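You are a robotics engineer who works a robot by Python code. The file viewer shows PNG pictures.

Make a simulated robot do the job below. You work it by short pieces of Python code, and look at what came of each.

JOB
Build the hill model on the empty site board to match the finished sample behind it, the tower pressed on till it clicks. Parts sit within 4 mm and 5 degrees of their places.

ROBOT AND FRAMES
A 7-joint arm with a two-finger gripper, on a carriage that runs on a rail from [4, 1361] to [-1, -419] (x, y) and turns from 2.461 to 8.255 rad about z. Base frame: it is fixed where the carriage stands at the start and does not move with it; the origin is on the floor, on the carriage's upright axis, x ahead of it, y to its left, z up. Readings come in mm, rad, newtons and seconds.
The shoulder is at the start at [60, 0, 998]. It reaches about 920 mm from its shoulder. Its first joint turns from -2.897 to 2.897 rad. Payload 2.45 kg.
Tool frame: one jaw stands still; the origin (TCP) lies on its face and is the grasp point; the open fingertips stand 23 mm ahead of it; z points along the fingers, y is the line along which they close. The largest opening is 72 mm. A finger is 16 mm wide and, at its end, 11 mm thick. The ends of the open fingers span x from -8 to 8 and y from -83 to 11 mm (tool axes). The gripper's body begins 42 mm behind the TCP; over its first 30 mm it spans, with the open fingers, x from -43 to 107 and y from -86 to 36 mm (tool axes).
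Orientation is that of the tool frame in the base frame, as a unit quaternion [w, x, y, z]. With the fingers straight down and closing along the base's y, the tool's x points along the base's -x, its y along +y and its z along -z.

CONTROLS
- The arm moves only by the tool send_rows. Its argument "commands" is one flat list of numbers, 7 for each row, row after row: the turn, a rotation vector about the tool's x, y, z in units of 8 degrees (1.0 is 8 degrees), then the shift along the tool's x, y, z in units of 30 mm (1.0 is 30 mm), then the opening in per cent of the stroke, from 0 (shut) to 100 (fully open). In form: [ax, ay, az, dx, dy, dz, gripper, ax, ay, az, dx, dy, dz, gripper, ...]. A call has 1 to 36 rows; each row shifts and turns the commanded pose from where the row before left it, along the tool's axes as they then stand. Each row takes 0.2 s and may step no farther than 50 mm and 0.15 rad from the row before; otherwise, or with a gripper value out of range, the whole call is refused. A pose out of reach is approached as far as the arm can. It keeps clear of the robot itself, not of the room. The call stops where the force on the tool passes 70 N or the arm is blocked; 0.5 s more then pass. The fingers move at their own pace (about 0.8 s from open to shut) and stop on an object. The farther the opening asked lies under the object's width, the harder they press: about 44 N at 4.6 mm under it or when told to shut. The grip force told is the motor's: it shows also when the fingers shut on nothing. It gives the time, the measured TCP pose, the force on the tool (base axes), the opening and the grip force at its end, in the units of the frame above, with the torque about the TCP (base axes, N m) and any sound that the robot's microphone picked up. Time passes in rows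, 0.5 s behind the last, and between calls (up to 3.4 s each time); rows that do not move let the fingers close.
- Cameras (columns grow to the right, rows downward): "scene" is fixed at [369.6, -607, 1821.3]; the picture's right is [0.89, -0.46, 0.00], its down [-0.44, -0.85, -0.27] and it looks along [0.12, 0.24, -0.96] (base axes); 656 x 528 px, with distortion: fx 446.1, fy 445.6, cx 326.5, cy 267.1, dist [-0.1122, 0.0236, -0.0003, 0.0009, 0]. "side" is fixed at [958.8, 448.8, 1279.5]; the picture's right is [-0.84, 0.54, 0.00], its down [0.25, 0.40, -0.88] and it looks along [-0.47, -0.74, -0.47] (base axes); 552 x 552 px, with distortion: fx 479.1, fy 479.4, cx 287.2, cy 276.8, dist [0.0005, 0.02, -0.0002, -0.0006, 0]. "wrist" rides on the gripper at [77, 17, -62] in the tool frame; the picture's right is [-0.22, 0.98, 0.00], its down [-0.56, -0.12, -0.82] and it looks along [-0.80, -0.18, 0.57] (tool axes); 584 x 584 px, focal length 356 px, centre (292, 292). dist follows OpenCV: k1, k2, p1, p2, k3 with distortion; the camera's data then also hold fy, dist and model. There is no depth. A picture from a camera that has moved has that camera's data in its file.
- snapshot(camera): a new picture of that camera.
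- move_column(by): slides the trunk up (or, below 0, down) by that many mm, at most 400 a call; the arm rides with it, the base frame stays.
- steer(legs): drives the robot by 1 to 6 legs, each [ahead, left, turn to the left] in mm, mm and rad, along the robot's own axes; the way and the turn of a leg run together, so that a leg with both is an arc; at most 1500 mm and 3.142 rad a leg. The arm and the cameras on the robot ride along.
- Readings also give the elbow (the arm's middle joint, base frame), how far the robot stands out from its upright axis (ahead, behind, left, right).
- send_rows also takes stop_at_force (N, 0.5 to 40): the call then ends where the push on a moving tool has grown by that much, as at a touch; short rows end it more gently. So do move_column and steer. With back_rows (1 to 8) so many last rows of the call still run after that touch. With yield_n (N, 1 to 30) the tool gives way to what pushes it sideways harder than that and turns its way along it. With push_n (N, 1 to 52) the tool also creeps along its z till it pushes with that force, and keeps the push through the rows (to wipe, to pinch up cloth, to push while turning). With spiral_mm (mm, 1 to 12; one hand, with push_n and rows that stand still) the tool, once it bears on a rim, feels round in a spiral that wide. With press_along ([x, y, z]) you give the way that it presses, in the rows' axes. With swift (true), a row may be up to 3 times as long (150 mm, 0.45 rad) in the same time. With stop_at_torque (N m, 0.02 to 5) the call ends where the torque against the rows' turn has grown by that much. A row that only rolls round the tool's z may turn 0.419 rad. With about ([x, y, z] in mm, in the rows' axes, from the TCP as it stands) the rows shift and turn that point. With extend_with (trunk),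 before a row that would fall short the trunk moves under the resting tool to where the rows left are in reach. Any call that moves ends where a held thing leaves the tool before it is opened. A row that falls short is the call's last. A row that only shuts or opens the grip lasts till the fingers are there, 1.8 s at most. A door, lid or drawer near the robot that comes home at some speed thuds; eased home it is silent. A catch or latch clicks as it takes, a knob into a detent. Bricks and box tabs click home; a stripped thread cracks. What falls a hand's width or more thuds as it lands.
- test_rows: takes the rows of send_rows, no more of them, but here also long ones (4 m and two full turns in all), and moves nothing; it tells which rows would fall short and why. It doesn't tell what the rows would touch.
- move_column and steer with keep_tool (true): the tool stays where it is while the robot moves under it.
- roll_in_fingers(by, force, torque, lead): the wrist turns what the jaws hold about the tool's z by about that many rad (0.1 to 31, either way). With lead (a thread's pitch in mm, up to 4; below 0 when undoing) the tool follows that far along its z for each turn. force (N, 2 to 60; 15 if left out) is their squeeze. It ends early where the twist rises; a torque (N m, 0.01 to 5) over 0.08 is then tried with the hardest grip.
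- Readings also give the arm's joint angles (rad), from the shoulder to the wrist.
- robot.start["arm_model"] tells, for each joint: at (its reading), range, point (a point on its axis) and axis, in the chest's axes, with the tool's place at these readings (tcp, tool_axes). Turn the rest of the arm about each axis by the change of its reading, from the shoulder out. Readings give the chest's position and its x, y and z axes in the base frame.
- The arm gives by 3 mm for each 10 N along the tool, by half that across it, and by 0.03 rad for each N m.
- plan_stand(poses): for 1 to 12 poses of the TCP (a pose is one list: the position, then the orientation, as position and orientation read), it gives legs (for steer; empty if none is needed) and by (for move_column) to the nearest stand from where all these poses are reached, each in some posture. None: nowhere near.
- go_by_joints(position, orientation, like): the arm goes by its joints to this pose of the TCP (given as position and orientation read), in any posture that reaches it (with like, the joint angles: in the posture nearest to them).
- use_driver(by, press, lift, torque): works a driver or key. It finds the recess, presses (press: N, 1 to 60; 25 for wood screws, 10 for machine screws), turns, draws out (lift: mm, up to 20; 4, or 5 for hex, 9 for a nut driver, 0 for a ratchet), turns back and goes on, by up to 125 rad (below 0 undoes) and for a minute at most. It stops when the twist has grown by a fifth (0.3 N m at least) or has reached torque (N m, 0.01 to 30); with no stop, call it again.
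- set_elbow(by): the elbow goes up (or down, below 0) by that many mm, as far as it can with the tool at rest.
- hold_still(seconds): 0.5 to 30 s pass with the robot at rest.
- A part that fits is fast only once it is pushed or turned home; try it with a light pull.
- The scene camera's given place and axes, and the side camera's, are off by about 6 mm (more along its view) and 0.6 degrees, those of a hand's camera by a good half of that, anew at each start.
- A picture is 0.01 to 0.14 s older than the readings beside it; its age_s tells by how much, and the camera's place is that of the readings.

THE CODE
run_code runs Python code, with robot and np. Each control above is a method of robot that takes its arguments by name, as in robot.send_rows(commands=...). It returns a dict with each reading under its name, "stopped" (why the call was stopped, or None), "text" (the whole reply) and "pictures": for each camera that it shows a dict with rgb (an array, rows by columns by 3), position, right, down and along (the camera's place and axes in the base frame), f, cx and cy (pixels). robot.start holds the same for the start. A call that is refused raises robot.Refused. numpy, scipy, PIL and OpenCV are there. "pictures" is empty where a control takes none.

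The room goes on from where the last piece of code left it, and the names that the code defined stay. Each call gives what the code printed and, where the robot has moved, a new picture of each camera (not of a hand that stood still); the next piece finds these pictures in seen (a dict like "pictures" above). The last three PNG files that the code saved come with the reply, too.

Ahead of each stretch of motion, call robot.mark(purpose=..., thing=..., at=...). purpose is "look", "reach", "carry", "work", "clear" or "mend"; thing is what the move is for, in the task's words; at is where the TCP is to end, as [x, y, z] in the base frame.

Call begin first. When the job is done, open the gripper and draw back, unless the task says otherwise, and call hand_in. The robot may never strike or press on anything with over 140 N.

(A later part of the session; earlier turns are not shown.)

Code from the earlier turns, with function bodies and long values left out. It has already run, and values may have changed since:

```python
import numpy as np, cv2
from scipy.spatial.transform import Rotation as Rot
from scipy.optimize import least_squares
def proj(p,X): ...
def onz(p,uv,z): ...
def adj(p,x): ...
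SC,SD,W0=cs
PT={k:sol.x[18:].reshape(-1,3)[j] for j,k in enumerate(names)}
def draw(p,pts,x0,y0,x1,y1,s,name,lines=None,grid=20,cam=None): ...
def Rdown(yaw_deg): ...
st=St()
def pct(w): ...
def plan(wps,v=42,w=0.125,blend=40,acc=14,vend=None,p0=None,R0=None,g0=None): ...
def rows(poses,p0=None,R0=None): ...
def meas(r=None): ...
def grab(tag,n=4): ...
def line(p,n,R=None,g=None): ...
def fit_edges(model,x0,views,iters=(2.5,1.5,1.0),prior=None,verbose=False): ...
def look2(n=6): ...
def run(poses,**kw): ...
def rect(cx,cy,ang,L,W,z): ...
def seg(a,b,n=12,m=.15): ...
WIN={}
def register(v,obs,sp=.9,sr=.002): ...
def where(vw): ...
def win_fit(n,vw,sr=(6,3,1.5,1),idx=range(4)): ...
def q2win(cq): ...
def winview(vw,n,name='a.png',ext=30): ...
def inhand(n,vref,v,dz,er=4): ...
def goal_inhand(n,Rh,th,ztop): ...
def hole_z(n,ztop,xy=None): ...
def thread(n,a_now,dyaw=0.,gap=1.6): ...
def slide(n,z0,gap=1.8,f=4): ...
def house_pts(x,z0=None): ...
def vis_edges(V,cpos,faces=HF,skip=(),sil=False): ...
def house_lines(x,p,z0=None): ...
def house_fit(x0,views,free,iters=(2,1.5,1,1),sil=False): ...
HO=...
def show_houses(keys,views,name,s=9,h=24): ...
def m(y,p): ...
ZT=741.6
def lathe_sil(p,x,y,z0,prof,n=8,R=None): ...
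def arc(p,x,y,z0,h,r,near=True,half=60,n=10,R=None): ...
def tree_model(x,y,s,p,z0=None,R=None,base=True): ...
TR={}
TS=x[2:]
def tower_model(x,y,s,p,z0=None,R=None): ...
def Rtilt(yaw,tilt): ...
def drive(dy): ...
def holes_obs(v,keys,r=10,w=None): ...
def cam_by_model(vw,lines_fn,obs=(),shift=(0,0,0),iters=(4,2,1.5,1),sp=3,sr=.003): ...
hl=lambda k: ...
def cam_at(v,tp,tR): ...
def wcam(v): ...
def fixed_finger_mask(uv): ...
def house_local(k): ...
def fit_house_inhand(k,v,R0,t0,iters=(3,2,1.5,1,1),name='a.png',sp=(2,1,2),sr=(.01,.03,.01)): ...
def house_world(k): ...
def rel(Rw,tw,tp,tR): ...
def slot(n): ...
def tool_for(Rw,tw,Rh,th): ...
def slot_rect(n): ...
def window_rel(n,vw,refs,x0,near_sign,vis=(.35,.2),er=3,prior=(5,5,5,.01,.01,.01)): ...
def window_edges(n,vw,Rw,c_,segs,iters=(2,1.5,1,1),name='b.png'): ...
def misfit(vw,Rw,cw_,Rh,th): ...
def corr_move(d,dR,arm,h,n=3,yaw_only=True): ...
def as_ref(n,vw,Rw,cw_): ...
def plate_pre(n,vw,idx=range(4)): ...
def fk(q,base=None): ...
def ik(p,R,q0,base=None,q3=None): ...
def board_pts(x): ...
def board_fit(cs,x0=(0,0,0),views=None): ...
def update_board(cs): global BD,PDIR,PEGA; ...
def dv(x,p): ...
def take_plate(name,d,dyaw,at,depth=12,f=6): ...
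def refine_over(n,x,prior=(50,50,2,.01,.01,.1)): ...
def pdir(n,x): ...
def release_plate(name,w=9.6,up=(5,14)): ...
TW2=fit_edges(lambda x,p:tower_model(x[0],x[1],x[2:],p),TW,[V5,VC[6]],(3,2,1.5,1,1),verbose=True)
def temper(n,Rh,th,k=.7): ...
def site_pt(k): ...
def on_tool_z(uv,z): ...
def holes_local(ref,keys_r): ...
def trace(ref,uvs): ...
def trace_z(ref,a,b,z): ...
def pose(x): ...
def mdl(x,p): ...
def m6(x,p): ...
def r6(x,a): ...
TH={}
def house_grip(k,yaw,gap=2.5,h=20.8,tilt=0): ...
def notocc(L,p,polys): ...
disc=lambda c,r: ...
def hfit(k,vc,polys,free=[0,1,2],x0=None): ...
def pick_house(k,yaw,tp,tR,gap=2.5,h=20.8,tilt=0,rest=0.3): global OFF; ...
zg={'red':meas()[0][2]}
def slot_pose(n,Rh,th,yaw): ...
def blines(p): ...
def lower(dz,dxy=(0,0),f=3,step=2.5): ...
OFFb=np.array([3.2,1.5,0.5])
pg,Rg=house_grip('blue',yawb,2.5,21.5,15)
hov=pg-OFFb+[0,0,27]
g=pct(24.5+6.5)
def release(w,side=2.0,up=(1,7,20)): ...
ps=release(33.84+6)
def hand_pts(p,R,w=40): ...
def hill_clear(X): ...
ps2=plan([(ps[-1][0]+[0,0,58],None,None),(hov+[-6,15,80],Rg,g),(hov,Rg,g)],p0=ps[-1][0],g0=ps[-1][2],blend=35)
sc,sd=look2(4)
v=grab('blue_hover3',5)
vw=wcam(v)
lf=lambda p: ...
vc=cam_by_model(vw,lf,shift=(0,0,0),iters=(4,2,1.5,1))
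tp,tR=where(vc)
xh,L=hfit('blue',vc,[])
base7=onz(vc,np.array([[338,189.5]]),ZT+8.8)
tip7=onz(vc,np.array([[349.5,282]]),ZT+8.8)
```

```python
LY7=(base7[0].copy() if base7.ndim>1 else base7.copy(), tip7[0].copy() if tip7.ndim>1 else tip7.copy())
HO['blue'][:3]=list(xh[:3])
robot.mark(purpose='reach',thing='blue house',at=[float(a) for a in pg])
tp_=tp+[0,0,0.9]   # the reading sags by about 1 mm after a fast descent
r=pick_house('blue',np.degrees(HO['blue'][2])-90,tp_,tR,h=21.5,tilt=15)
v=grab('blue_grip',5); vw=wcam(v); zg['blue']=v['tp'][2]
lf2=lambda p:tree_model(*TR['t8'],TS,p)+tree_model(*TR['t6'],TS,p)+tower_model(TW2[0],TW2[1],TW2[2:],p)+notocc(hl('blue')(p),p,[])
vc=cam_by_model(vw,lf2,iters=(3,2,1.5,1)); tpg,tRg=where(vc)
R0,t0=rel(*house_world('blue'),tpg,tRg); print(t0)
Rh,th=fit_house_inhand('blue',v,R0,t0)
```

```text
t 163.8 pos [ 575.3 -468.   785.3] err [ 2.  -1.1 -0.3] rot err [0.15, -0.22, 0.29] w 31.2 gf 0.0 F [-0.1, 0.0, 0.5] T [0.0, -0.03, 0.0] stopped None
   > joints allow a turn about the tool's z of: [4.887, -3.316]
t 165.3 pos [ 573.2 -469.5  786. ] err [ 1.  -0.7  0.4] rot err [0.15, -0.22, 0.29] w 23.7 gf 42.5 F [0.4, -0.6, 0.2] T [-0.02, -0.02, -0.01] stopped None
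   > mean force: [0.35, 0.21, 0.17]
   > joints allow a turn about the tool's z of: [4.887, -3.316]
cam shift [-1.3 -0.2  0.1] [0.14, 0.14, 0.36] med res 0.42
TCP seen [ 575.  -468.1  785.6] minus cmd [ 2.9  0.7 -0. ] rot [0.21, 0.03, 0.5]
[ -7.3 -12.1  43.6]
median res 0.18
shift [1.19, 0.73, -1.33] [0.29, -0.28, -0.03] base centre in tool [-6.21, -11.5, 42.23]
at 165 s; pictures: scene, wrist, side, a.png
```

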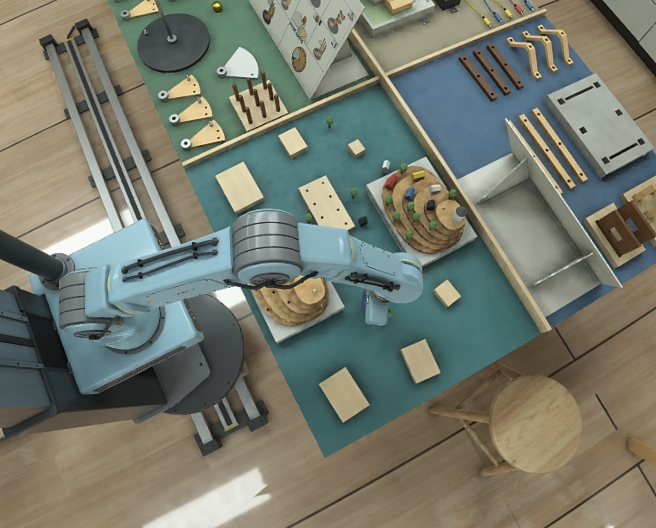

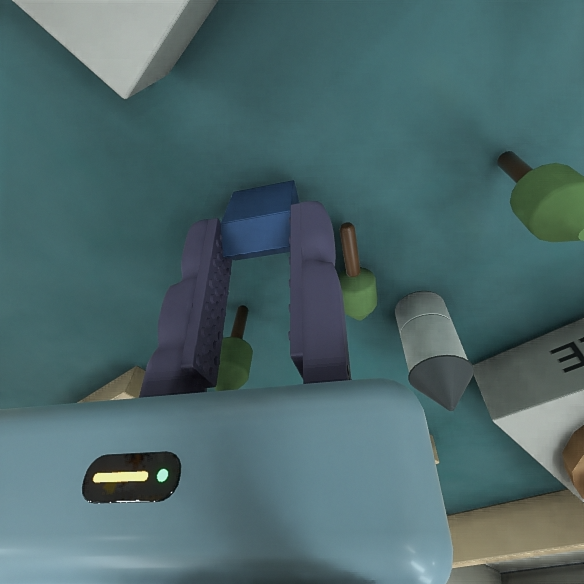

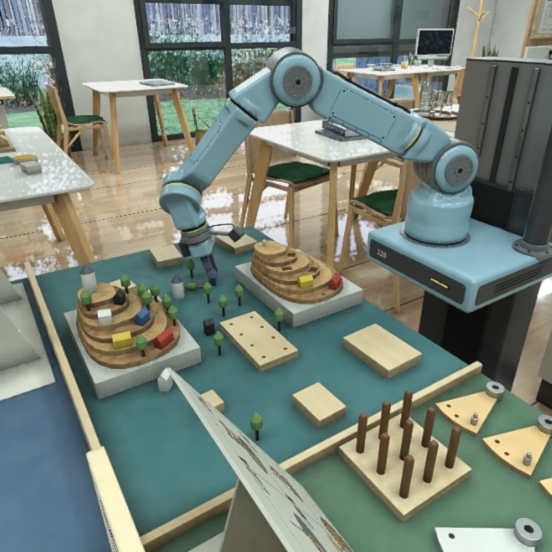

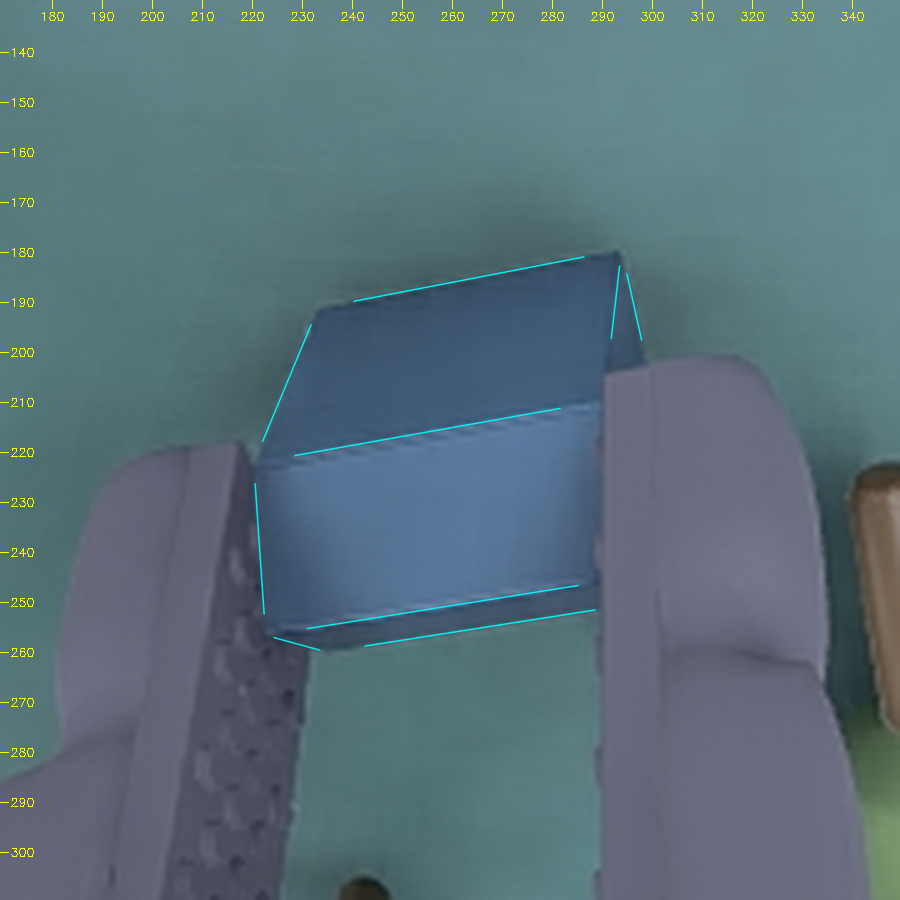

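```python
HO['blue'][3]=24.75
Rh,th=fit_house_inhand('blue',v,R0,t0,name=None)
Rh0=Rot.from_matrix(np.array([R0,Rh])).mean().as_matrix()
pt,Rt,Rw,cw=slot_pose(3,Rh0,th,-51)
print(pt,np.degrees(Rot.from_matrix(Rt@Rtilt(-51.5,15).T).as_rotvec()))
OFF=np.array([2.8,0.,0.8]); hov=pt-OFF+[0,0,14]
robot.mark(purpose='carry',thing='blue house',at=[float(a) for a in pt-[0,0,10]])
ps=plan([(np.r_[st.p[:2],925],None,None),(np.r_[hov[:2],920],Rt,None),(hov,Rt,None)],blend=35,v=38,acc=11)
print(robot.test_rows(commands=rows(ps))['text'],len(ps),[round(hill_clear(np.vstack([hand_pts(p+OFF,R,25),house_local('blue')@(R@Rh).T+p+OFF+R@th]))) for p,R,g_ in ps])
r=run(ps)
v=grab('blue_over',6); vw=wcam(v)
Rh,th=fit_house_inhand('blue',v,Rh,th)
q=dict(vw); q['rgb']=(255*(np.clip(vw['f32'],0,255)/255)**0.7).astype(np.uint8)
S=slot_rect(3); draw(q,[TH[k] for k in TH],60,20,460,380,3,'b.png',[np.vstack([S,S[:1]])],20)
```

```text
median res 0.2
shift [0.98, 0.71, -1.1] [0.59, -0.2, 0.15] base centre in tool [-6.39, -11.63, 42.47]
[ 415.5 -299.4  849.5] [ 0.3 -0.3  0.2]
every row is in reach 15 [55, 73, 101, 137, 160, 141, 134, 45, 44, 43, 52, 52, 29, 12, 4]
t 168.7 pos [ 412.1 -300.4  860.6] err [-0.6 -1.  -2.1] rot err [0.01, -0.01, 0.02] w 23.7 gf 41.9 F [1.0, 0.6, -0.5] T [-0.01, -0.03, 0.0] stopped None
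   > joints allow a turn about the tool's z of: [4.887, -4.363]
median res 0.17
shift [-0.31, -0.12, 0.31] [-0.14, -0.06, -0.65] base centre in tool [-6.72, -11.65, 42.77]
at 169 s; pictures: scene, wrist, side, a.png, b.png
```

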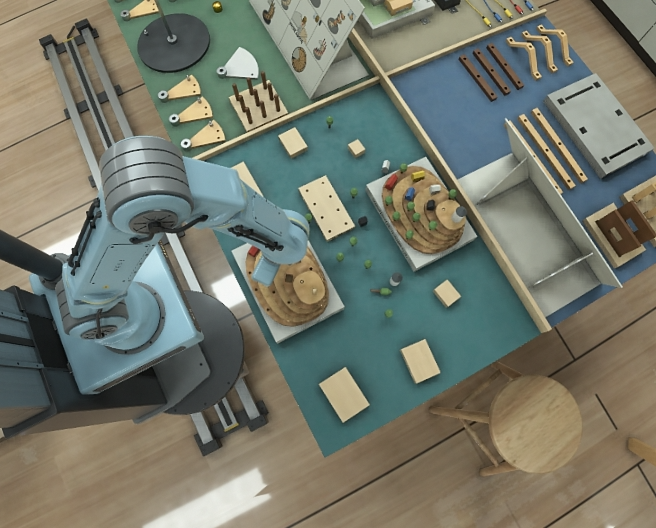

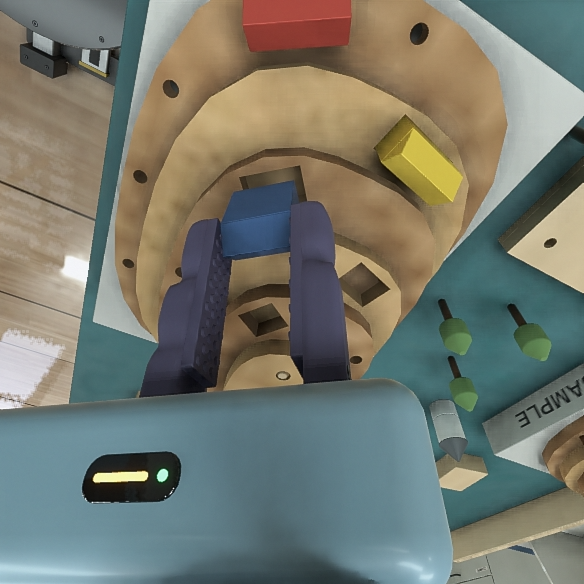

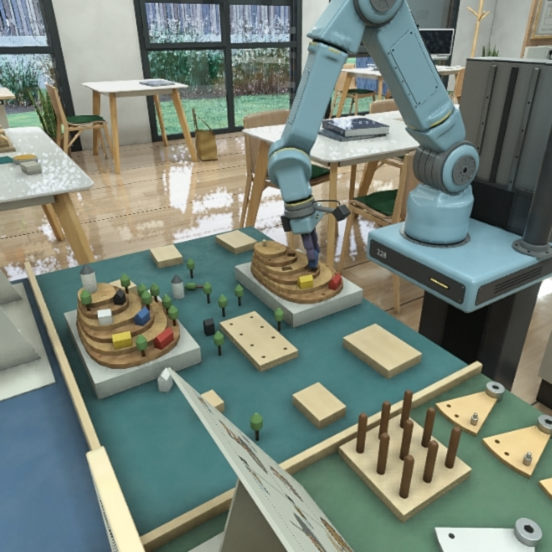

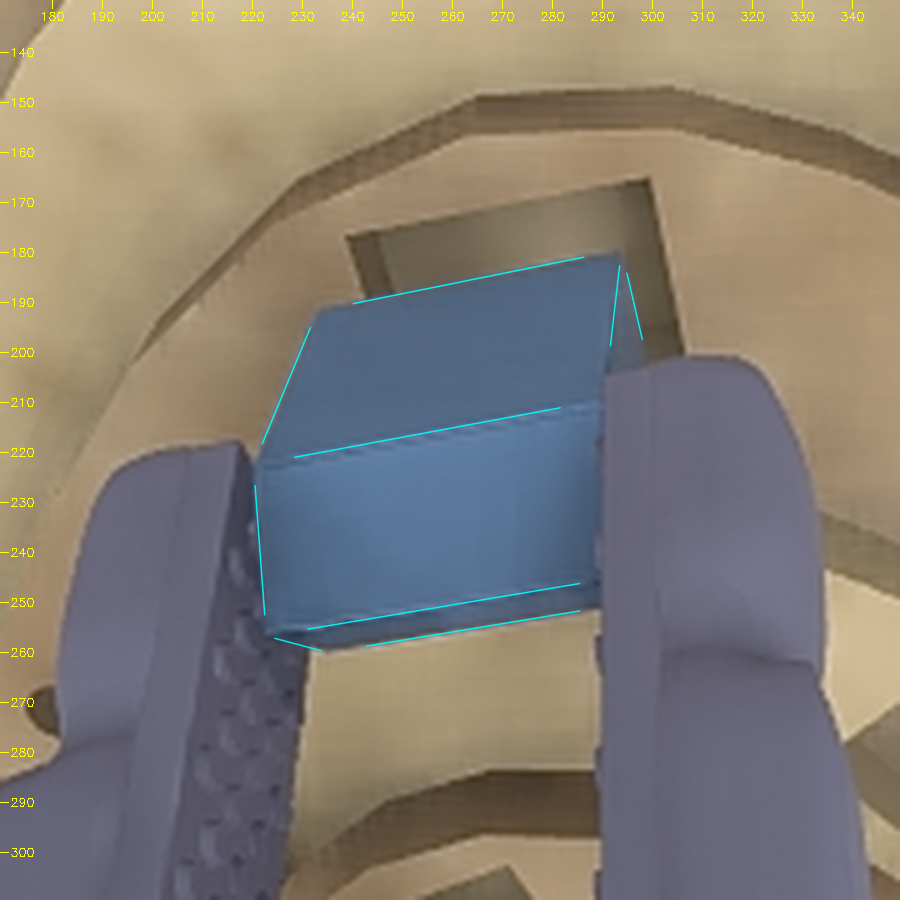

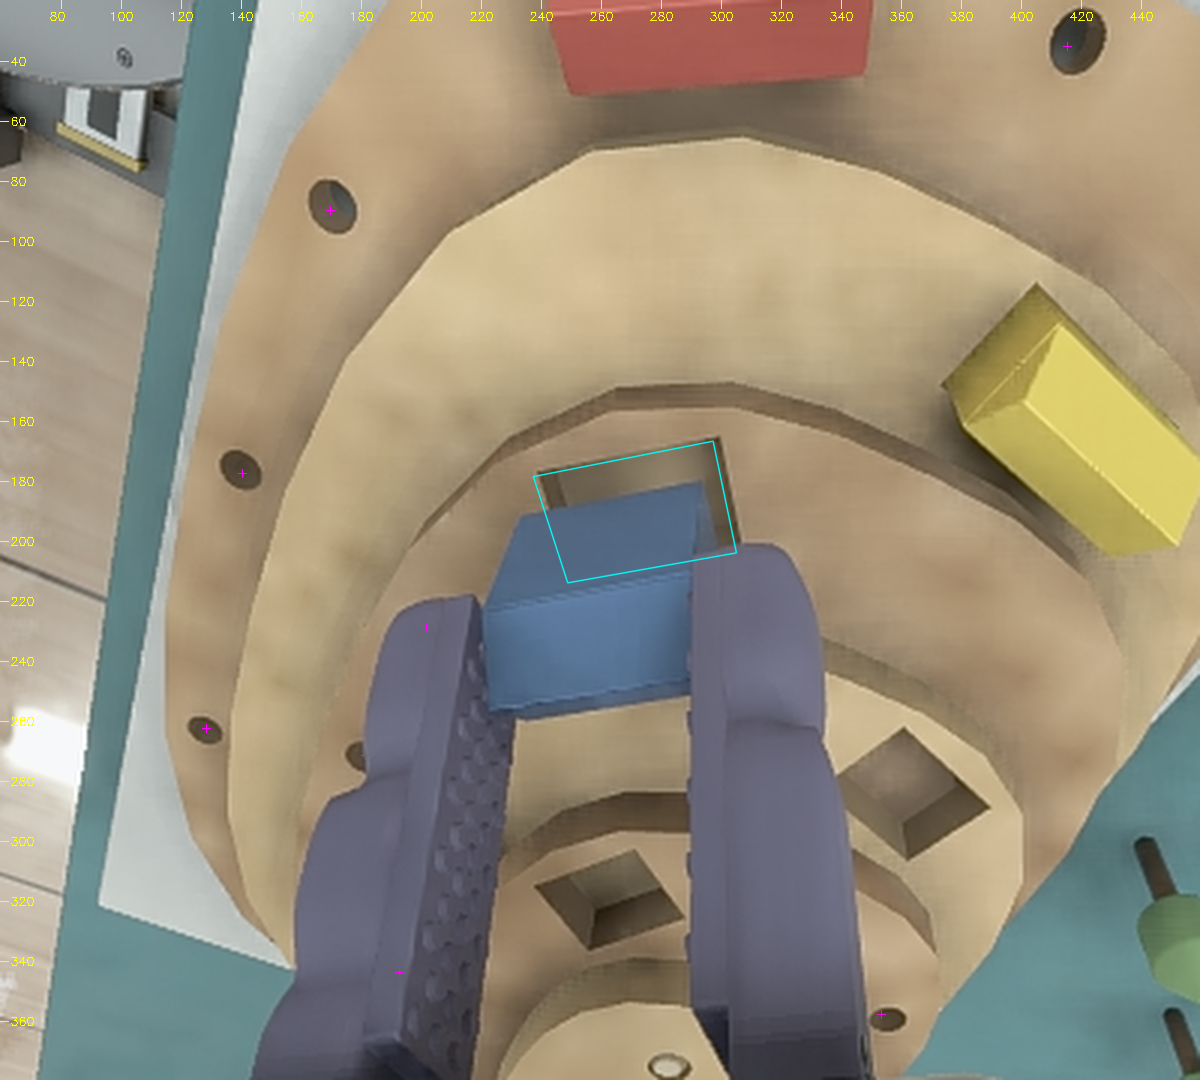

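```python
def ring(X,r=3.3,n=20): a=np.linspace(0,2*np.pi,n,endpoint=False); return np.c_[X[0]+r*np.cos(a),X[1]+r*np.sin(a),np.full(n,X[2])]
def hole_c(vw,X,r=3.3,iters=(4,2,1.5,1),uv0=None):
    """image place of a hole's centre from its rim"""
    x0=X[:2].copy()
    if uv0 is not None: x0=onz(vw,np.array([uv0],float),X[2]).ravel()[:2]
    x=fit_edges(lambda x,p:[ring([x[0],x[1],X[2]],x[2])],np.r_[x0,r],[vw],iters,prior=lambda x:np.array([(x[2]-r)*2]))
    return proj(vw,np.r_[x[:2],X[2]])[0],x
def site_cam(v,keys,vw=None,extra=(),sp=2.5,sr=.004):
    vw=vw or wcam(v); obs=list(extra)
    for k in keys:
        uv,x=hole_c(vw,TH[k]); obs.append((TH[k],uv)); print(k,(x[:2]-TH[k][:2]).round(2),x[2].round(2),end='; ')
    X=np.array([o[0] for o in obs]); U=np.array([o[1] for o in obs])
    s=least_squares(lambda x:np.r_[((proj(adj(vw,x),X)-U)/.4).ravel(),x[:3]/sp,x[3:]/sr],np.zeros(6),loss='soft_l1',x_scale=[1,1,1,.003,.003,.003])
    print('\nreg',s.x[:3],np.degrees(s.x[3:]).round(2).tolist(),'res',(s.fun[:-6]*.4).round(1).tolist()); return adj(vw,s.x)
vc=site_cam(v,['P1t1','P1t2','P1t3','P1t4','P5t1'])
tp,tR=where(vc); print('reading',v['tp'],'base z by reading',v['tp'][2]-(zg['blue']-ZT),'by camera',(tp+tR@th)[2])
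Rs,cs=slot(3)
Rw2,cw2=window_edges(3,vc,Rs,cs,[((-1,1),(1,1)),((1,1),(1,-.8)),((-1,1),(-1,0.3))])
Rw2m=Rw2 if (Rw2[:,0]@Rw[:,0])>0 else Rw2@np.diag([-1,-1,1.])
d,dR,arm=misfit(vc,Rw2m,cw2,Rh,th)
for n in (4,5):
    Rs_,cs_=slot(n); a_,b_=window_edges(n,vc,Rs_,cs_,[((-1,1),(1,1)),((1,1),(1,-1)),((1,-1),(-1,-1)),((-1,-1),(-1,1))],iters=(4,2,1.5,1),name=None); print(n,b_,np.degrees(np.arctan2(a_[1,0],a_[0,0])))
```

```text
P1t1 [0.8 0.9] 3.35; P1t2 [0.2 0.6] 3.34; P1t3 [-0.4  0.4] 3.31; P1t4 [-0.1 -0.5] 3.27; P5t1 [ 1.8 -0.8] 3.26; 
reg [-0.3 -1.3 -1.3] [0.12, 0.06, 0.1] res [0.2, -0.1, -0.2, -0.1, 0.7, 0.8, -0.1, 0.0, -0.5, -0.2]
TCP seen [ 414.7 -300.3  860.7] minus cmd [ 2.  -0.9 -2. ] rot [0.12, 0.05, 0.11]
reading [ 412.1 -300.4  860.6] base z by reading 816.2 by camera 817.5674245120052
median res 0.08
edge correction [0.31, 0.59] 0.02
slot minus house base [0.55, 1.65, -10.83] in slot axes [1.46, 0.95, -10.83] turn [0.01, 0.05, -0.68]
median res 0.04
edge correction [-0.02, 0.37] -0.25
4 [ 459.5 -321.7  816.7] -17.695323177142466
median res 0.16
edge correction [0.42, -0.07] 0.01
5 [ 424.6 -356.5  826.7] 54.091071740915254
at 169 s; pictures: b.png
```

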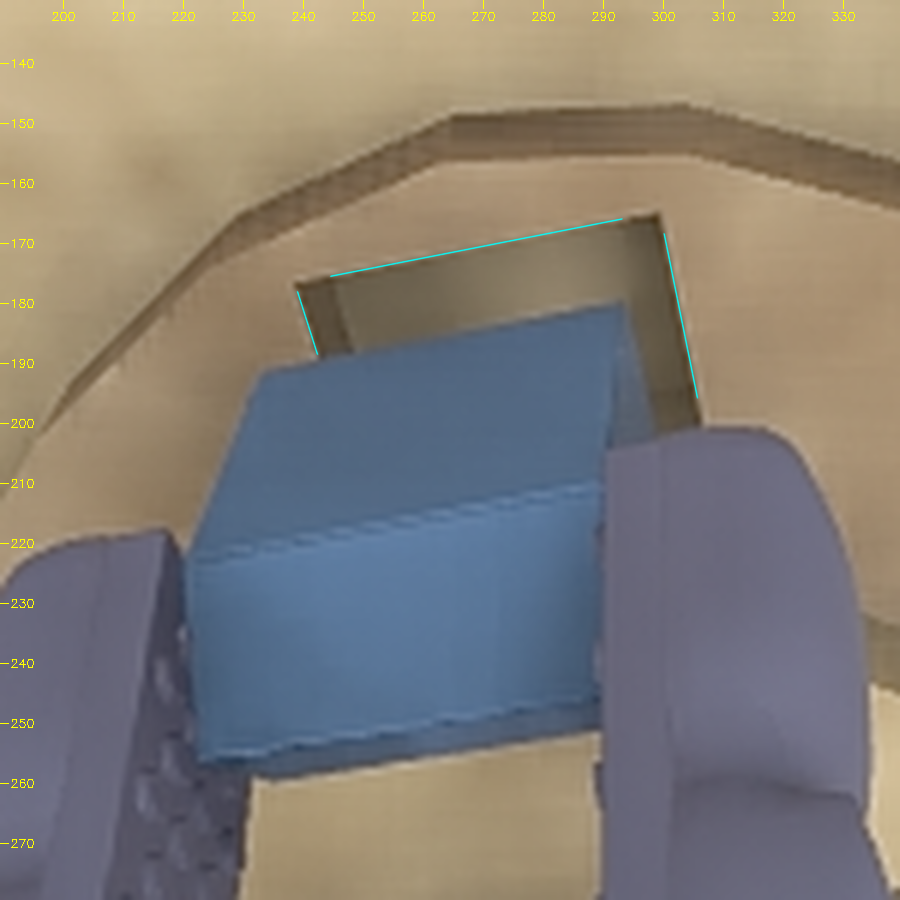

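```python
p=st.p+np.r_[d[:2]*.85,0]; p[2]=852.3
tp_before=v['tp'].copy()
r=run(line(p,3),stop_at_force=3)
def recheck(n,k,v2,vc,tp_before,keys,segs,box=(200,150,320,230)):
    global vc2
    vw2=dict(v2)
    for k_ in ('right','down','along'): vw2[k_]=vc[k_]
    vw2['position']=vc['position']+v2['tp']-tp_before
    vc2=site_cam(v2,keys,vw2,sp=1,sr=.0015); tp,tR=where(vc2)
    print('base z by reading',v2['tp'][2]-(zg[k]-ZT),'by camera',(tp+tR@th)[2])
    d,dR,arm=misfit(vc2,Rw2m,cw2,Rh,th); print('in tool axes',(Rdown(np.degrees(np.arctan2(-tR[0,1],tR[1,1]))).T@np.r_[d[:2],0]).round(2))
    q=dict(vc2); q['rgb']=(255*(np.clip(v2['f32'],0,255)/255)**0.7).astype(np.uint8)
    S=rect(cw2[0],cw2[1],np.arctan2(Rw2[1,0],Rw2[0,0]),WIN[n][3],WIN[n][4],cw2[2])
    Hb=house_local(k)[:4]@(tR@Rh).T+tp+tR@th; Hb[:,2]=cw2[2]
    draw(q,Hb,*box,9,'b.png',[np.vstack([S,S[:1]])],10); return d
v2=grab('blue_over2',6)
d=recheck(3,'blue',v2,vc,tp_before,['P1t1','P1t2','P1t3','P1t4'],None)
```

```text
t 169.6 pos [ 413.2 -298.9  852.3] err [ 0.  -0.9  0. ] rot err [-0.03, 0.14, 0.14] w 23.7 gf 42.4 F [0.9, -0.7, -0.4] T [0.0, -0.01, -0.02] stopped None
   > joints allow a turn about the tool's z of: [4.887, -4.363]
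P1t1 [ 0.  -0.7] 3.33; P1t2 [ 0.  -0.6] 3.31; P1t3 [-0.4 -0.4] 3.29; P1t4 [-0.  -0.6] 3.27; 
reg [-0.   0.7  0.1] [0.0, 0.0, 0.05] res [-0.1, -0.1, -0.1, -0.1, 0.7, 0.7, -0.2, -0.1]
TCP seen [ 415.9 -298.1  852.5] minus cmd [ 2.7 -0.1  0.2] rot [0.12, 0.06, 0.16]
base z by reading 807.9 by camera 809.3320349245789
slot minus house base [-0.6, -0.53, -2.59] in slot axes [-0.8, -0.04, -2.59] turn [0.0, 0.04, -0.73]
in tool axes [-0.  -0.8  0. ]
at 170 s; pictures: scene, wrist, side, b.png
```

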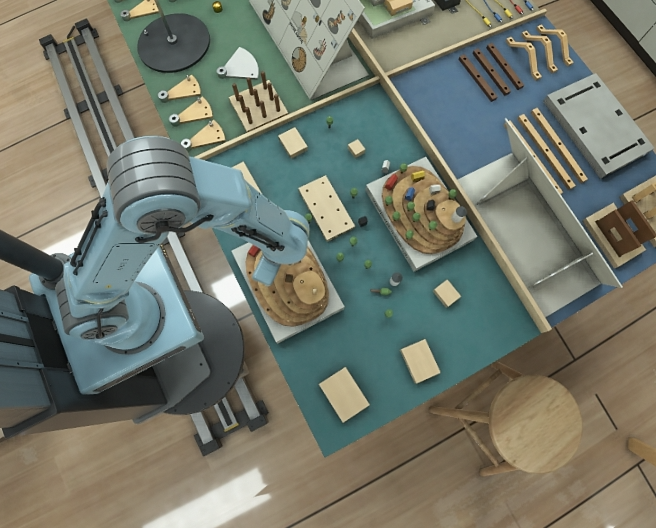

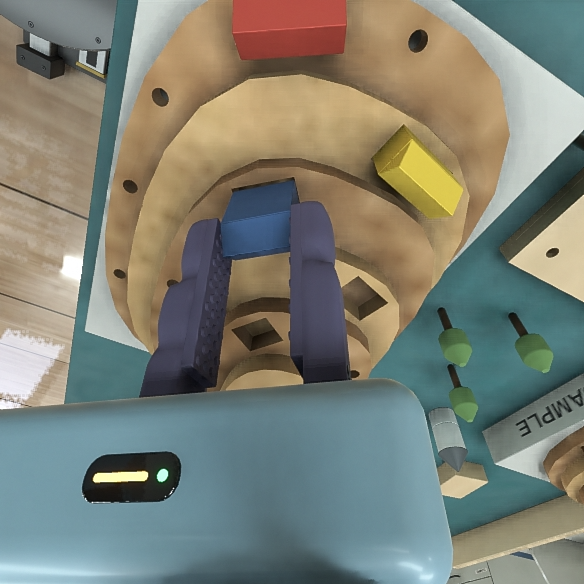

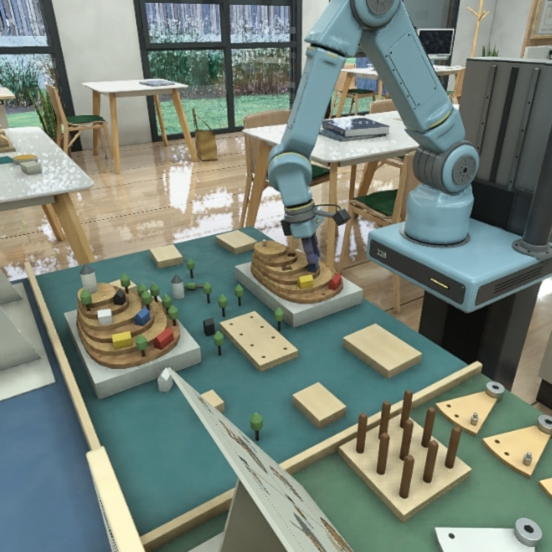

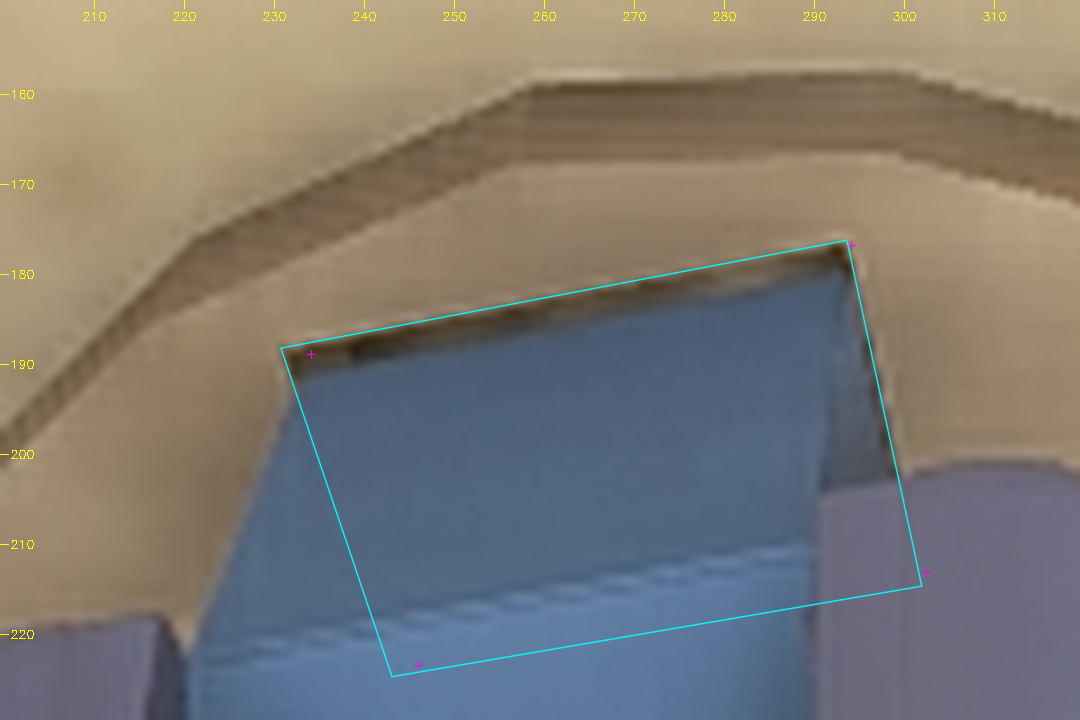

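```python
def lower(dz,dxy=(0,0),f=3,step=2.5,first=.4):
    ex=st.R[:,0].copy(); ex[2]=0; ex/=np.linalg.norm(ex); ey=st.R[:,1].copy(); ey[2]=0; ey/=np.linalg.norm(ey)
    p=st.p+ex*dxy[0]+ey*dxy[1]; k=int(np.ceil((dz-first)/step))
    ps=[(p-[0,0,z],st.R,st.g) for z in np.linspace(first,dz,k+1)]
    return run(ps,stop_at_force=f)
r=lower(13,(0,-0.65))
print('base z by reading',meas()[0][2]-(zg['blue']-ZT))
```

```text
t 171.8 pos [ 414.4 -298.6  841.5] err [ 1.7 -0.2  0. ] rot err [-0.03, 0.14, 0.14] w 23.7 gf 42.7 F [-0.2, 0.6, -0.1] T [0.02, 0.0, 0.01] stopped stopped in row 7: the force on the tool changed by as much as was asked; the commanded pose now lies on the row's line, as far along as the tool got
   > joints allow a turn about the tool's z of: [4.887, -4.363]
   > stopped in row 7: the force on the tool changed by as much as was asked; the commanded pose now lies on the row's line, as far along as the tool got
base z by reading 797.1
at 172 s; pictures: scene, wrist, side
```

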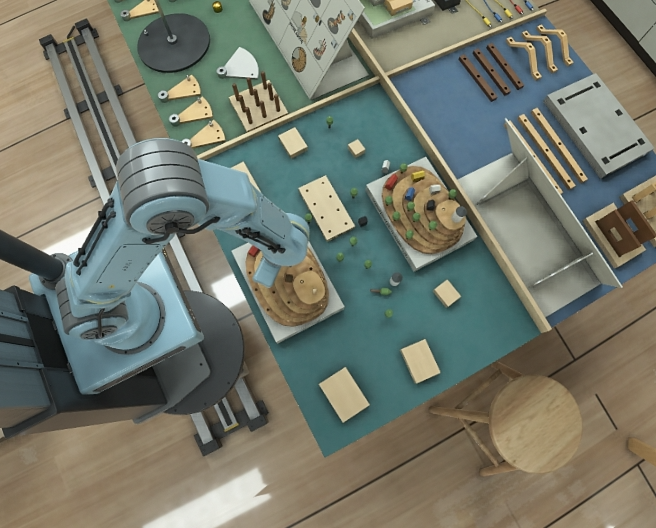

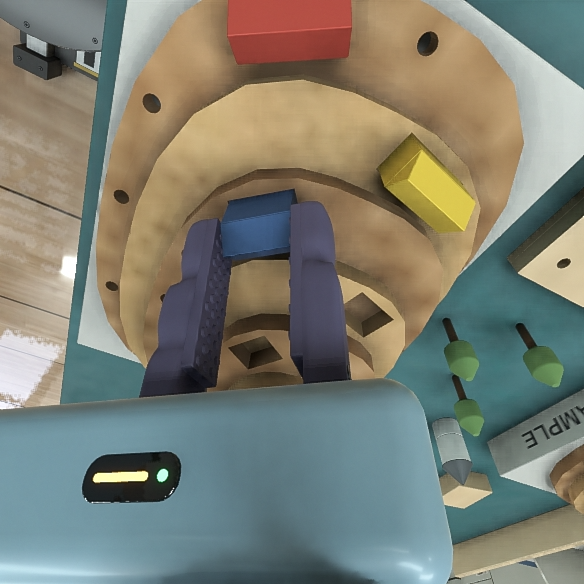

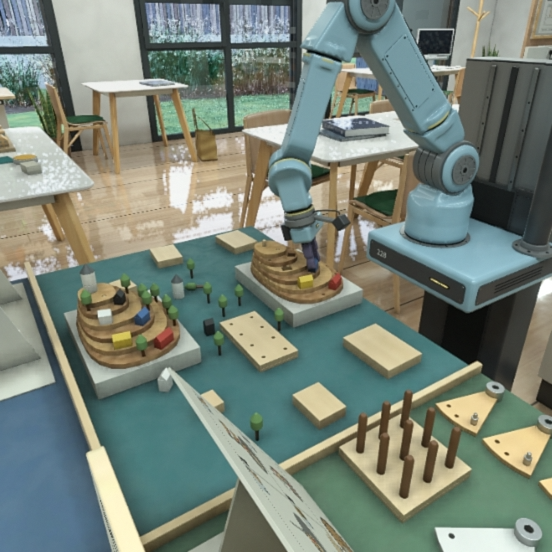

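```python
yawk=np.degrees(HO['black'][2])-90
OFFk=np.array([3.8,0.3,0.3])
pg,Rg=house_grip('black',yawk,2.5,21.5,12)
hov=pg-OFFk+[0,0,29]; g=pct(17.6+6.5)
ps=release(24.75+6)
ps2=plan([(ps[-1][0]+[0,0,45],None,None),(hov+[0,0,85],Rg,g),(hov,Rg,g)],p0=ps[-1][0],g0=ps[-1][2],blend=35,v=38,acc=10)
print(robot.test_rows(commands=rows(ps+ps2))['text'],len(ps2),[round(min(999,hill_clear(hand_pts(p+OFFk,R,25)))) for p,R,g_ in ps2])
robot.mark(purpose='clear',thing='blue house',at=[float(a) for a in ps[-1][0]])
r=run(ps)
robot.mark(purpose='reach',thing='black house',at=[float(a) for a in pg])
r=run(ps2); OFF=OFFk.copy()
v=grab('black_hover',5); vw=wcam(v)
lf=lambda p:notocc(hl('black')(p),p,[])+tree_model(*TR['t2'],TS,p)+tree_model(*TR['t4'],TS,p)
draw(vw,[PT['r%d'%i] for i in range(1,9)],0,0,460,360,2.5 if False else 2,'a.png',lf(vw),20)
```

```text
every row is in reach 14 [27, 44, 61, 65, 64, 73, 107, 999, 999, 999, 999, 999, 999, 999]
t 173.2 pos [ 415.7 -296.5  860.9] err [ 1.5  0.7 -0.6] rot err [-0.03, 0.14, 0.14] w 30.9 gf 0.0 F [0.6, 0.6, 0.8] T [-0.02, 0.01, 0.0] stopped None
   > joints allow a turn about the tool's z of: [4.887, -4.363]
t 176.3 pos [ 667.3 -296.3  814.8] err [0.4 1.6 0.5] rot err [0.28, 0.39, 0.21] w 25.2 gf 0.0 F [0.0, -0.7, -0.3] T [0.02, -0.01, 0.01] stopped None
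   > joints allow a turn about the tool's z of: [3.316, -4.712]
at 176 s; pictures: scene, wrist, side, a.png
```

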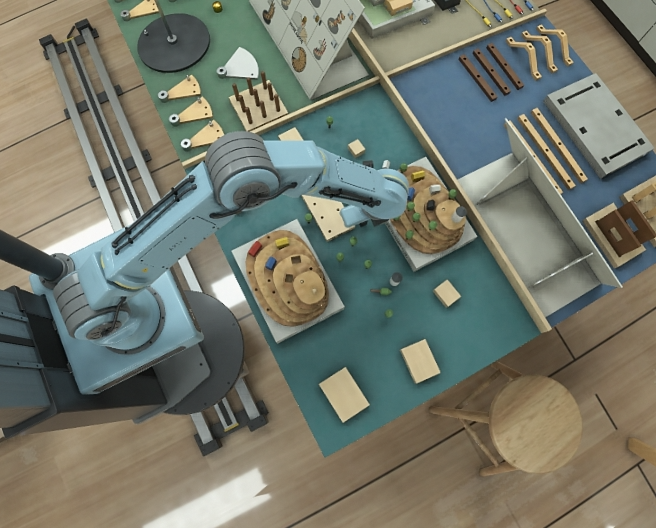

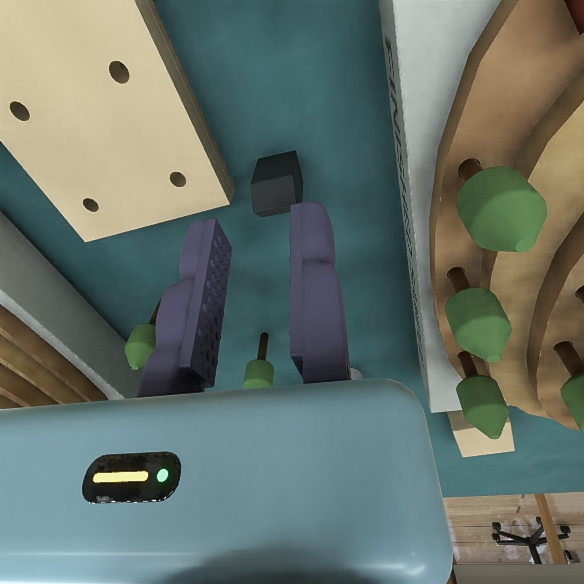

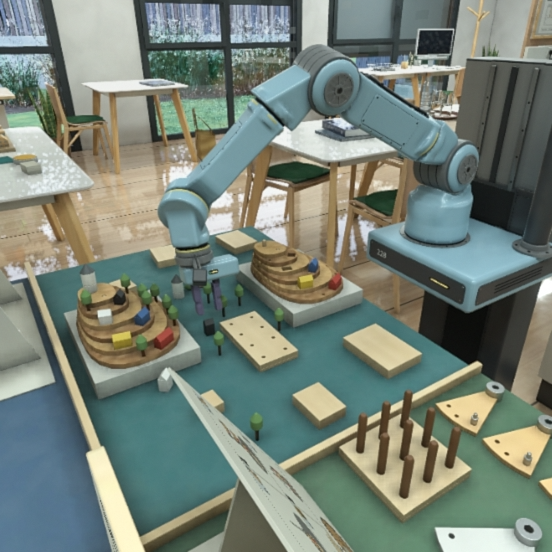

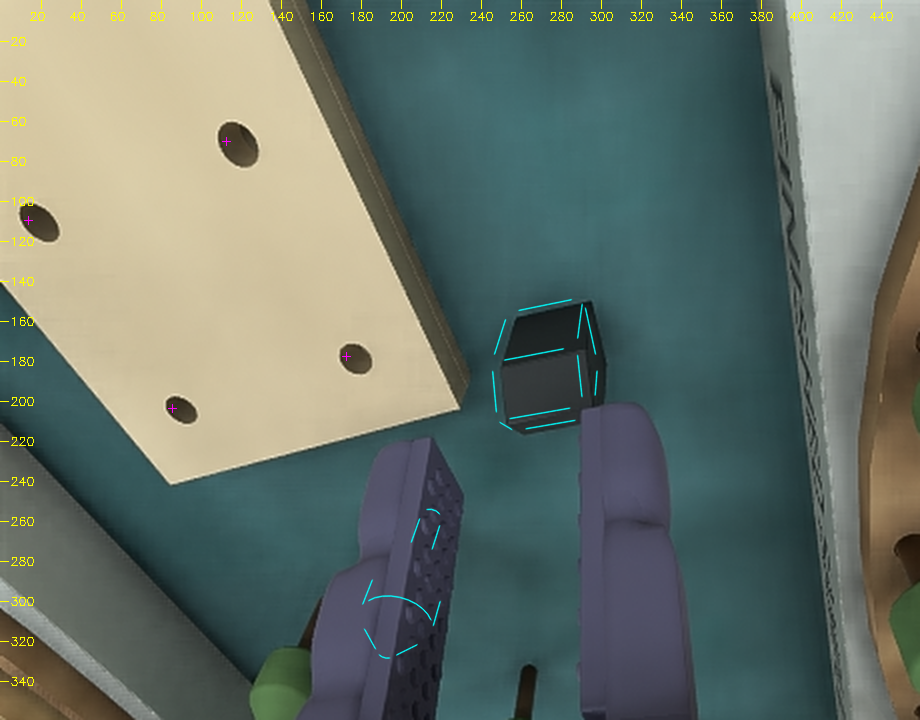

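```python
def rack_obs(vw,shift=(0,0),r=3.5):
    obs=[]
    for i in range(1,9):
        X=PT['r%d'%i]; uv=proj(vw,X)[0]+shift
        if 12<uv[0]<572 and 14<uv[1]<370 and ((vw['along']@(X-vw['position']))>0):
            u,x=hole_c(vw,X,r,uv0=uv); obs.append((X,u)); print(i,(x[:2]-X[:2]).round(2),x[2].round(2),end='; ')
    return obs
obs=rack_obs(vw,(5,1))
vc=site_cam(v,[],vw,obs); tp,tR=where(vc)
xh,L=hfit('black',vc,[])
xh2,L2=hfit('black',vc,[],[0,1,2,3,4])
q=dict(vc); q['rgb']=(255*(np.clip(v['f32'],0,255)/255)**0.5).astype(np.uint8)
draw(q,[],220,130,330,230,9,'a.png',L,10)
```

```text
3 [ 1.8 -1.1] 3.48; 4 [ 1.8 -1.1] 3.46; 7 [ 1.8 -1.2] 3.51; 8 [ 1.6 -1.1] 3.49; 
reg [-1.6  1.1  0.1] [0.04, 0.03, 0.04] res [0.0, 0.0, -0.1, -0.0, -0.1, 0.0, 0.1, -0.0]
TCP seen [ 668.7 -295.1  814.9] minus cmd [1.8 2.7 0.6] rot [0.18, 0.23, 0.14]
median res 0.22
[659.92, -292.06] -3.2 [17.49, 15.9, 24.8, 34.1]
median res 0.19
[659.93, -292.07] -3.97 [17.87, 15.92, 24.8, 34.1]
at 176 s; pictures: a.png
```

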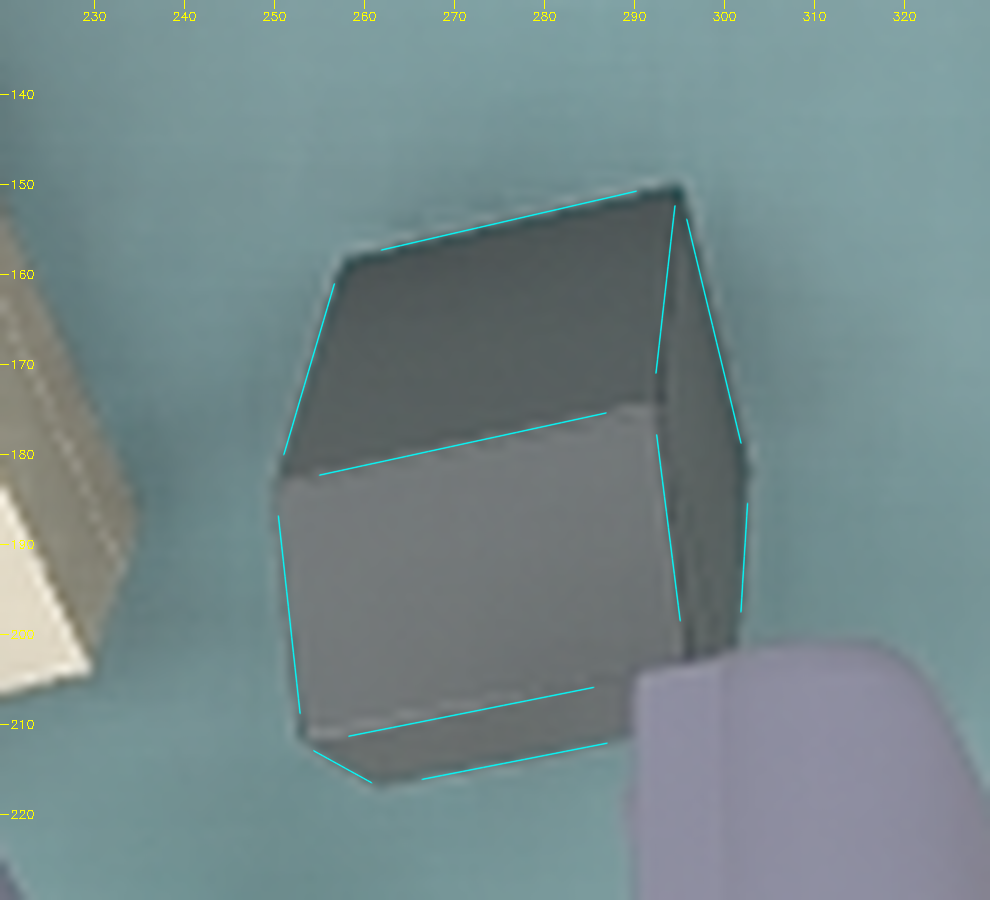

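```python
HO['black'][:5]=list(xh2[:5])
tp_=tp+0.5*(np.array([1.2,0,0])-(v['tp']-st.p))
r=pick_house('black',np.degrees(HO['black'][2])-90,tp_,tR,h=21.5,tilt=12)
v=grab('black_grip',5); vw=wcam(v); zg['black']=v['tp'][2]
vc=site_cam(v,[],vw,rack_obs(vw)); tpg,tRg=where(vc)
R0,t0=rel(*house_world('black'),tpg,tRg); print(t0)
Rh,th=fit_house_inhand('black',v,R0,t0)
```

```text
t 178.0 pos [ 668.8 -298.3  784.7] err [-0.   1.3 -0.5] rot err [0.21, 0.0, -0.06] w 25.2 gf 0.0 F [0.3, 1.2, 0.5] T [0.05, 0.01, -0.03] stopped None
   > joints allow a turn about the tool's z of: [3.316, -4.712]
t 179.3 pos [ 666.6 -299.   784.8] err [-0.   0.4 -0.4] rot err [0.21, 0.0, -0.06] w 16.9 gf 43.4 F [-0.4, 0.4, -0.4] T [-0.02, 0.02, -0.01] stopped None
   > mean force: [0.21, -0.36, -0.34]
   > joints allow a turn about the tool's z of: [3.316, -4.712]
4 [-0.6  0.1] 3.5; 7 [-0.3  0.4] 3.54; 8 [-0.4  0.2] 3.53; 
reg [ 0.  -0.4 -0.4] [0.02, -0.02, -0.01] res [-0.0, -0.1, -0.0, 0.0, 0.1, 0.0]
TCP seen [ 669.  -298.   784.9] minus cmd [ 2.4  1.4 -0.4] rot [0.13, -0.02, -0.04]
[-3.9 -9.6 43.4]
median res 0.21
shift [0.37, 1.4, -0.66] [0.13, -0.49, 0.48] base centre in tool [-3.67, -8.26, 42.69]
at 179 s; pictures: scene, wrist, side, a.png
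```

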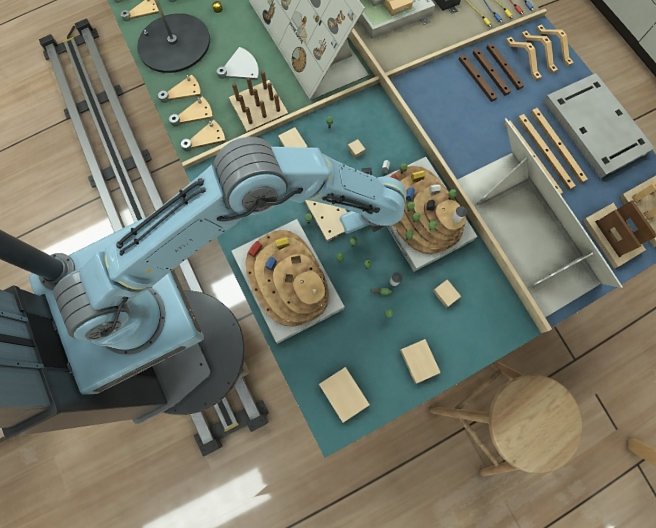

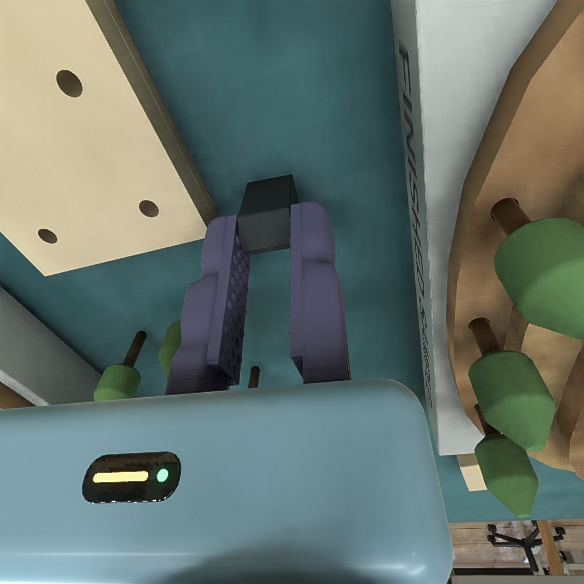

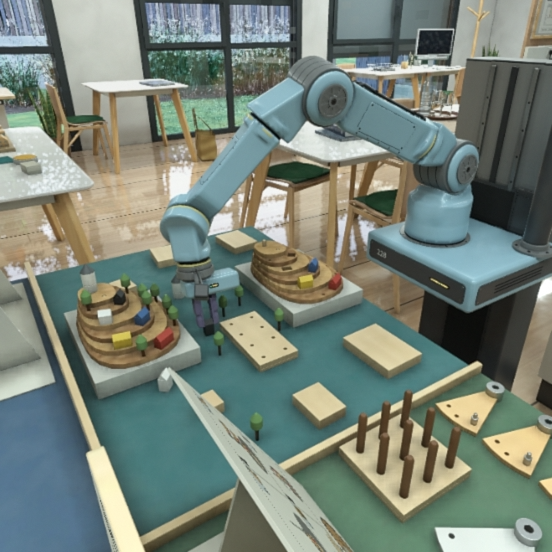

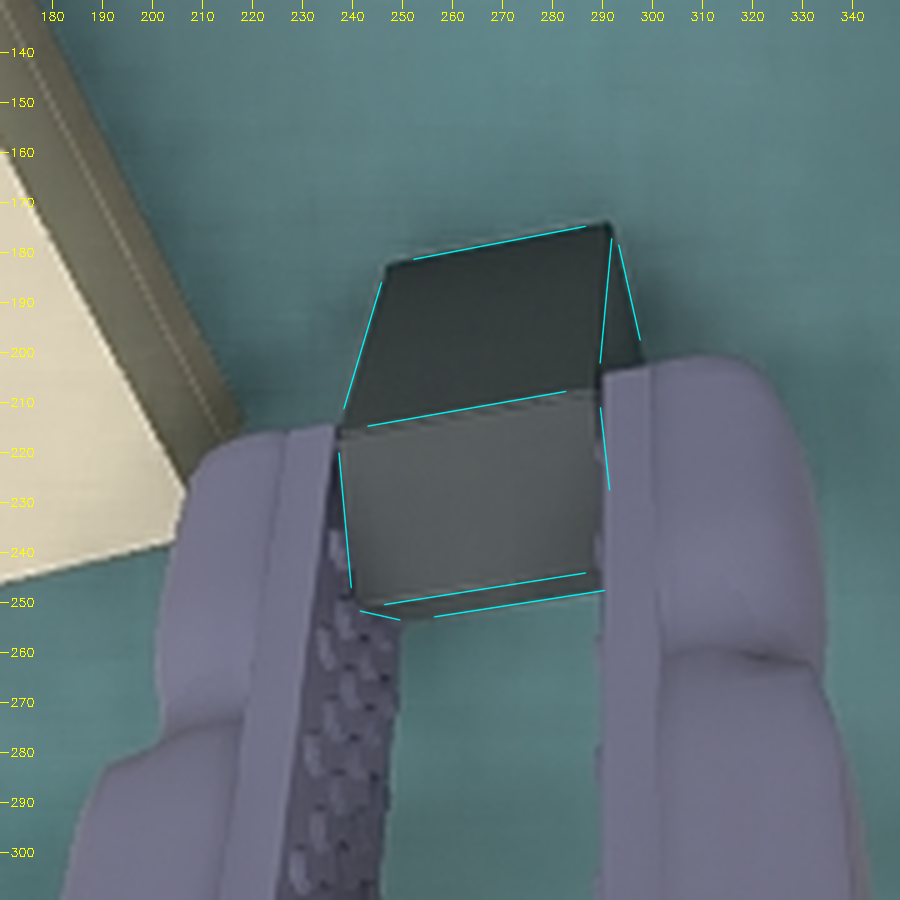

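```python
def square(R0):
    ex=np.array([0,np.sign(R0[1,0]),0.]); ez=R0[:,2]*[1,0,1]; ez/=np.linalg.norm(ez); return np.c_[ex,np.cross(ez,ex),ez]
Rh,th=fit_house_inhand('black',v,square(R0),np.array([th[0],th[1],(th[2]+t0[2])/2]),name=None,sr=(.002,.004,.002),sp=(1,1,.3))
pt,Rt,Rw,cw=slot_pose(5,Rh,th,-36); pt+=[.3,.3,0]
print(pt,np.degrees(Rot.from_matrix(Rt@Rtilt(-36,12).T).as_rotvec()))
OFF=np.array([3.2,0.,0.5]); hov=pt-OFF+[0,0,15]
robot.mark(purpose='carry',thing='black house',at=[float(a) for a in pt-[0,0,10]])
ps=plan([(np.r_[st.p[:2],905],None,None),(np.r_[hov[:2],928],Rt,None),(hov,Rt,None)],blend=35,v=38,acc=10)
print(robot.test_rows(commands=rows(ps))['text'],len(ps),[round(min(999,hill_clear(np.vstack([hand_pts(p+OFF,R,25),house_local('black')@(R@Rh).T+p+OFF+R@th])))) for p,R,g_ in ps])
r=run(ps)
v=grab('black_over',6); vw=wcam(v)
Rh,th=fit_house_inhand('black',v,Rh,th,sr=(.002,.004,.002),sp=(1,1,.3))
q=dict(vw); q['rgb']=(255*(np.clip(vw['f32'],0,255)/255)**0.7).astype(np.uint8)
S=slot_rect(5); draw(q,[TH[k] for k in TH],60,0,480,380,3,'b.png',[np.vstack([S,S[:1]])],20)
```

```text
median res 0.22
shift [0.08, 0.11, -0.21] [0.29, -0.42, 0.13] base centre in tool [-3.73, -8.25, 42.79]
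[ 433.8 -353.3  869.4] [0.5 0.2 0.2]
every row is in reach 16 [999, 999, 999, 999, 999, 999, 999, 149, 115, 71, 53, 46, 46, 39, 22, 15]
t 182.9 pos [ 430.3 -353.7  885.2] err [-0.3 -0.4  1.3] rot err [0.22, -0.11, 0.05] w 16.9 gf 43.6 F [0.2, 0.8, 0.2] T [-0.04, -0.01, -0.02] stopped None
   > joints allow a turn about the tool's z of: [5.236, -4.014]
median res 0.2
shift [-0.08, -0.01, 0.03] [-0.0, -0.06, 0.01] base centre in tool [-3.83, -8.26, 42.82]
at 183 s; pictures: scene, wrist, side, a.png, b.png
```

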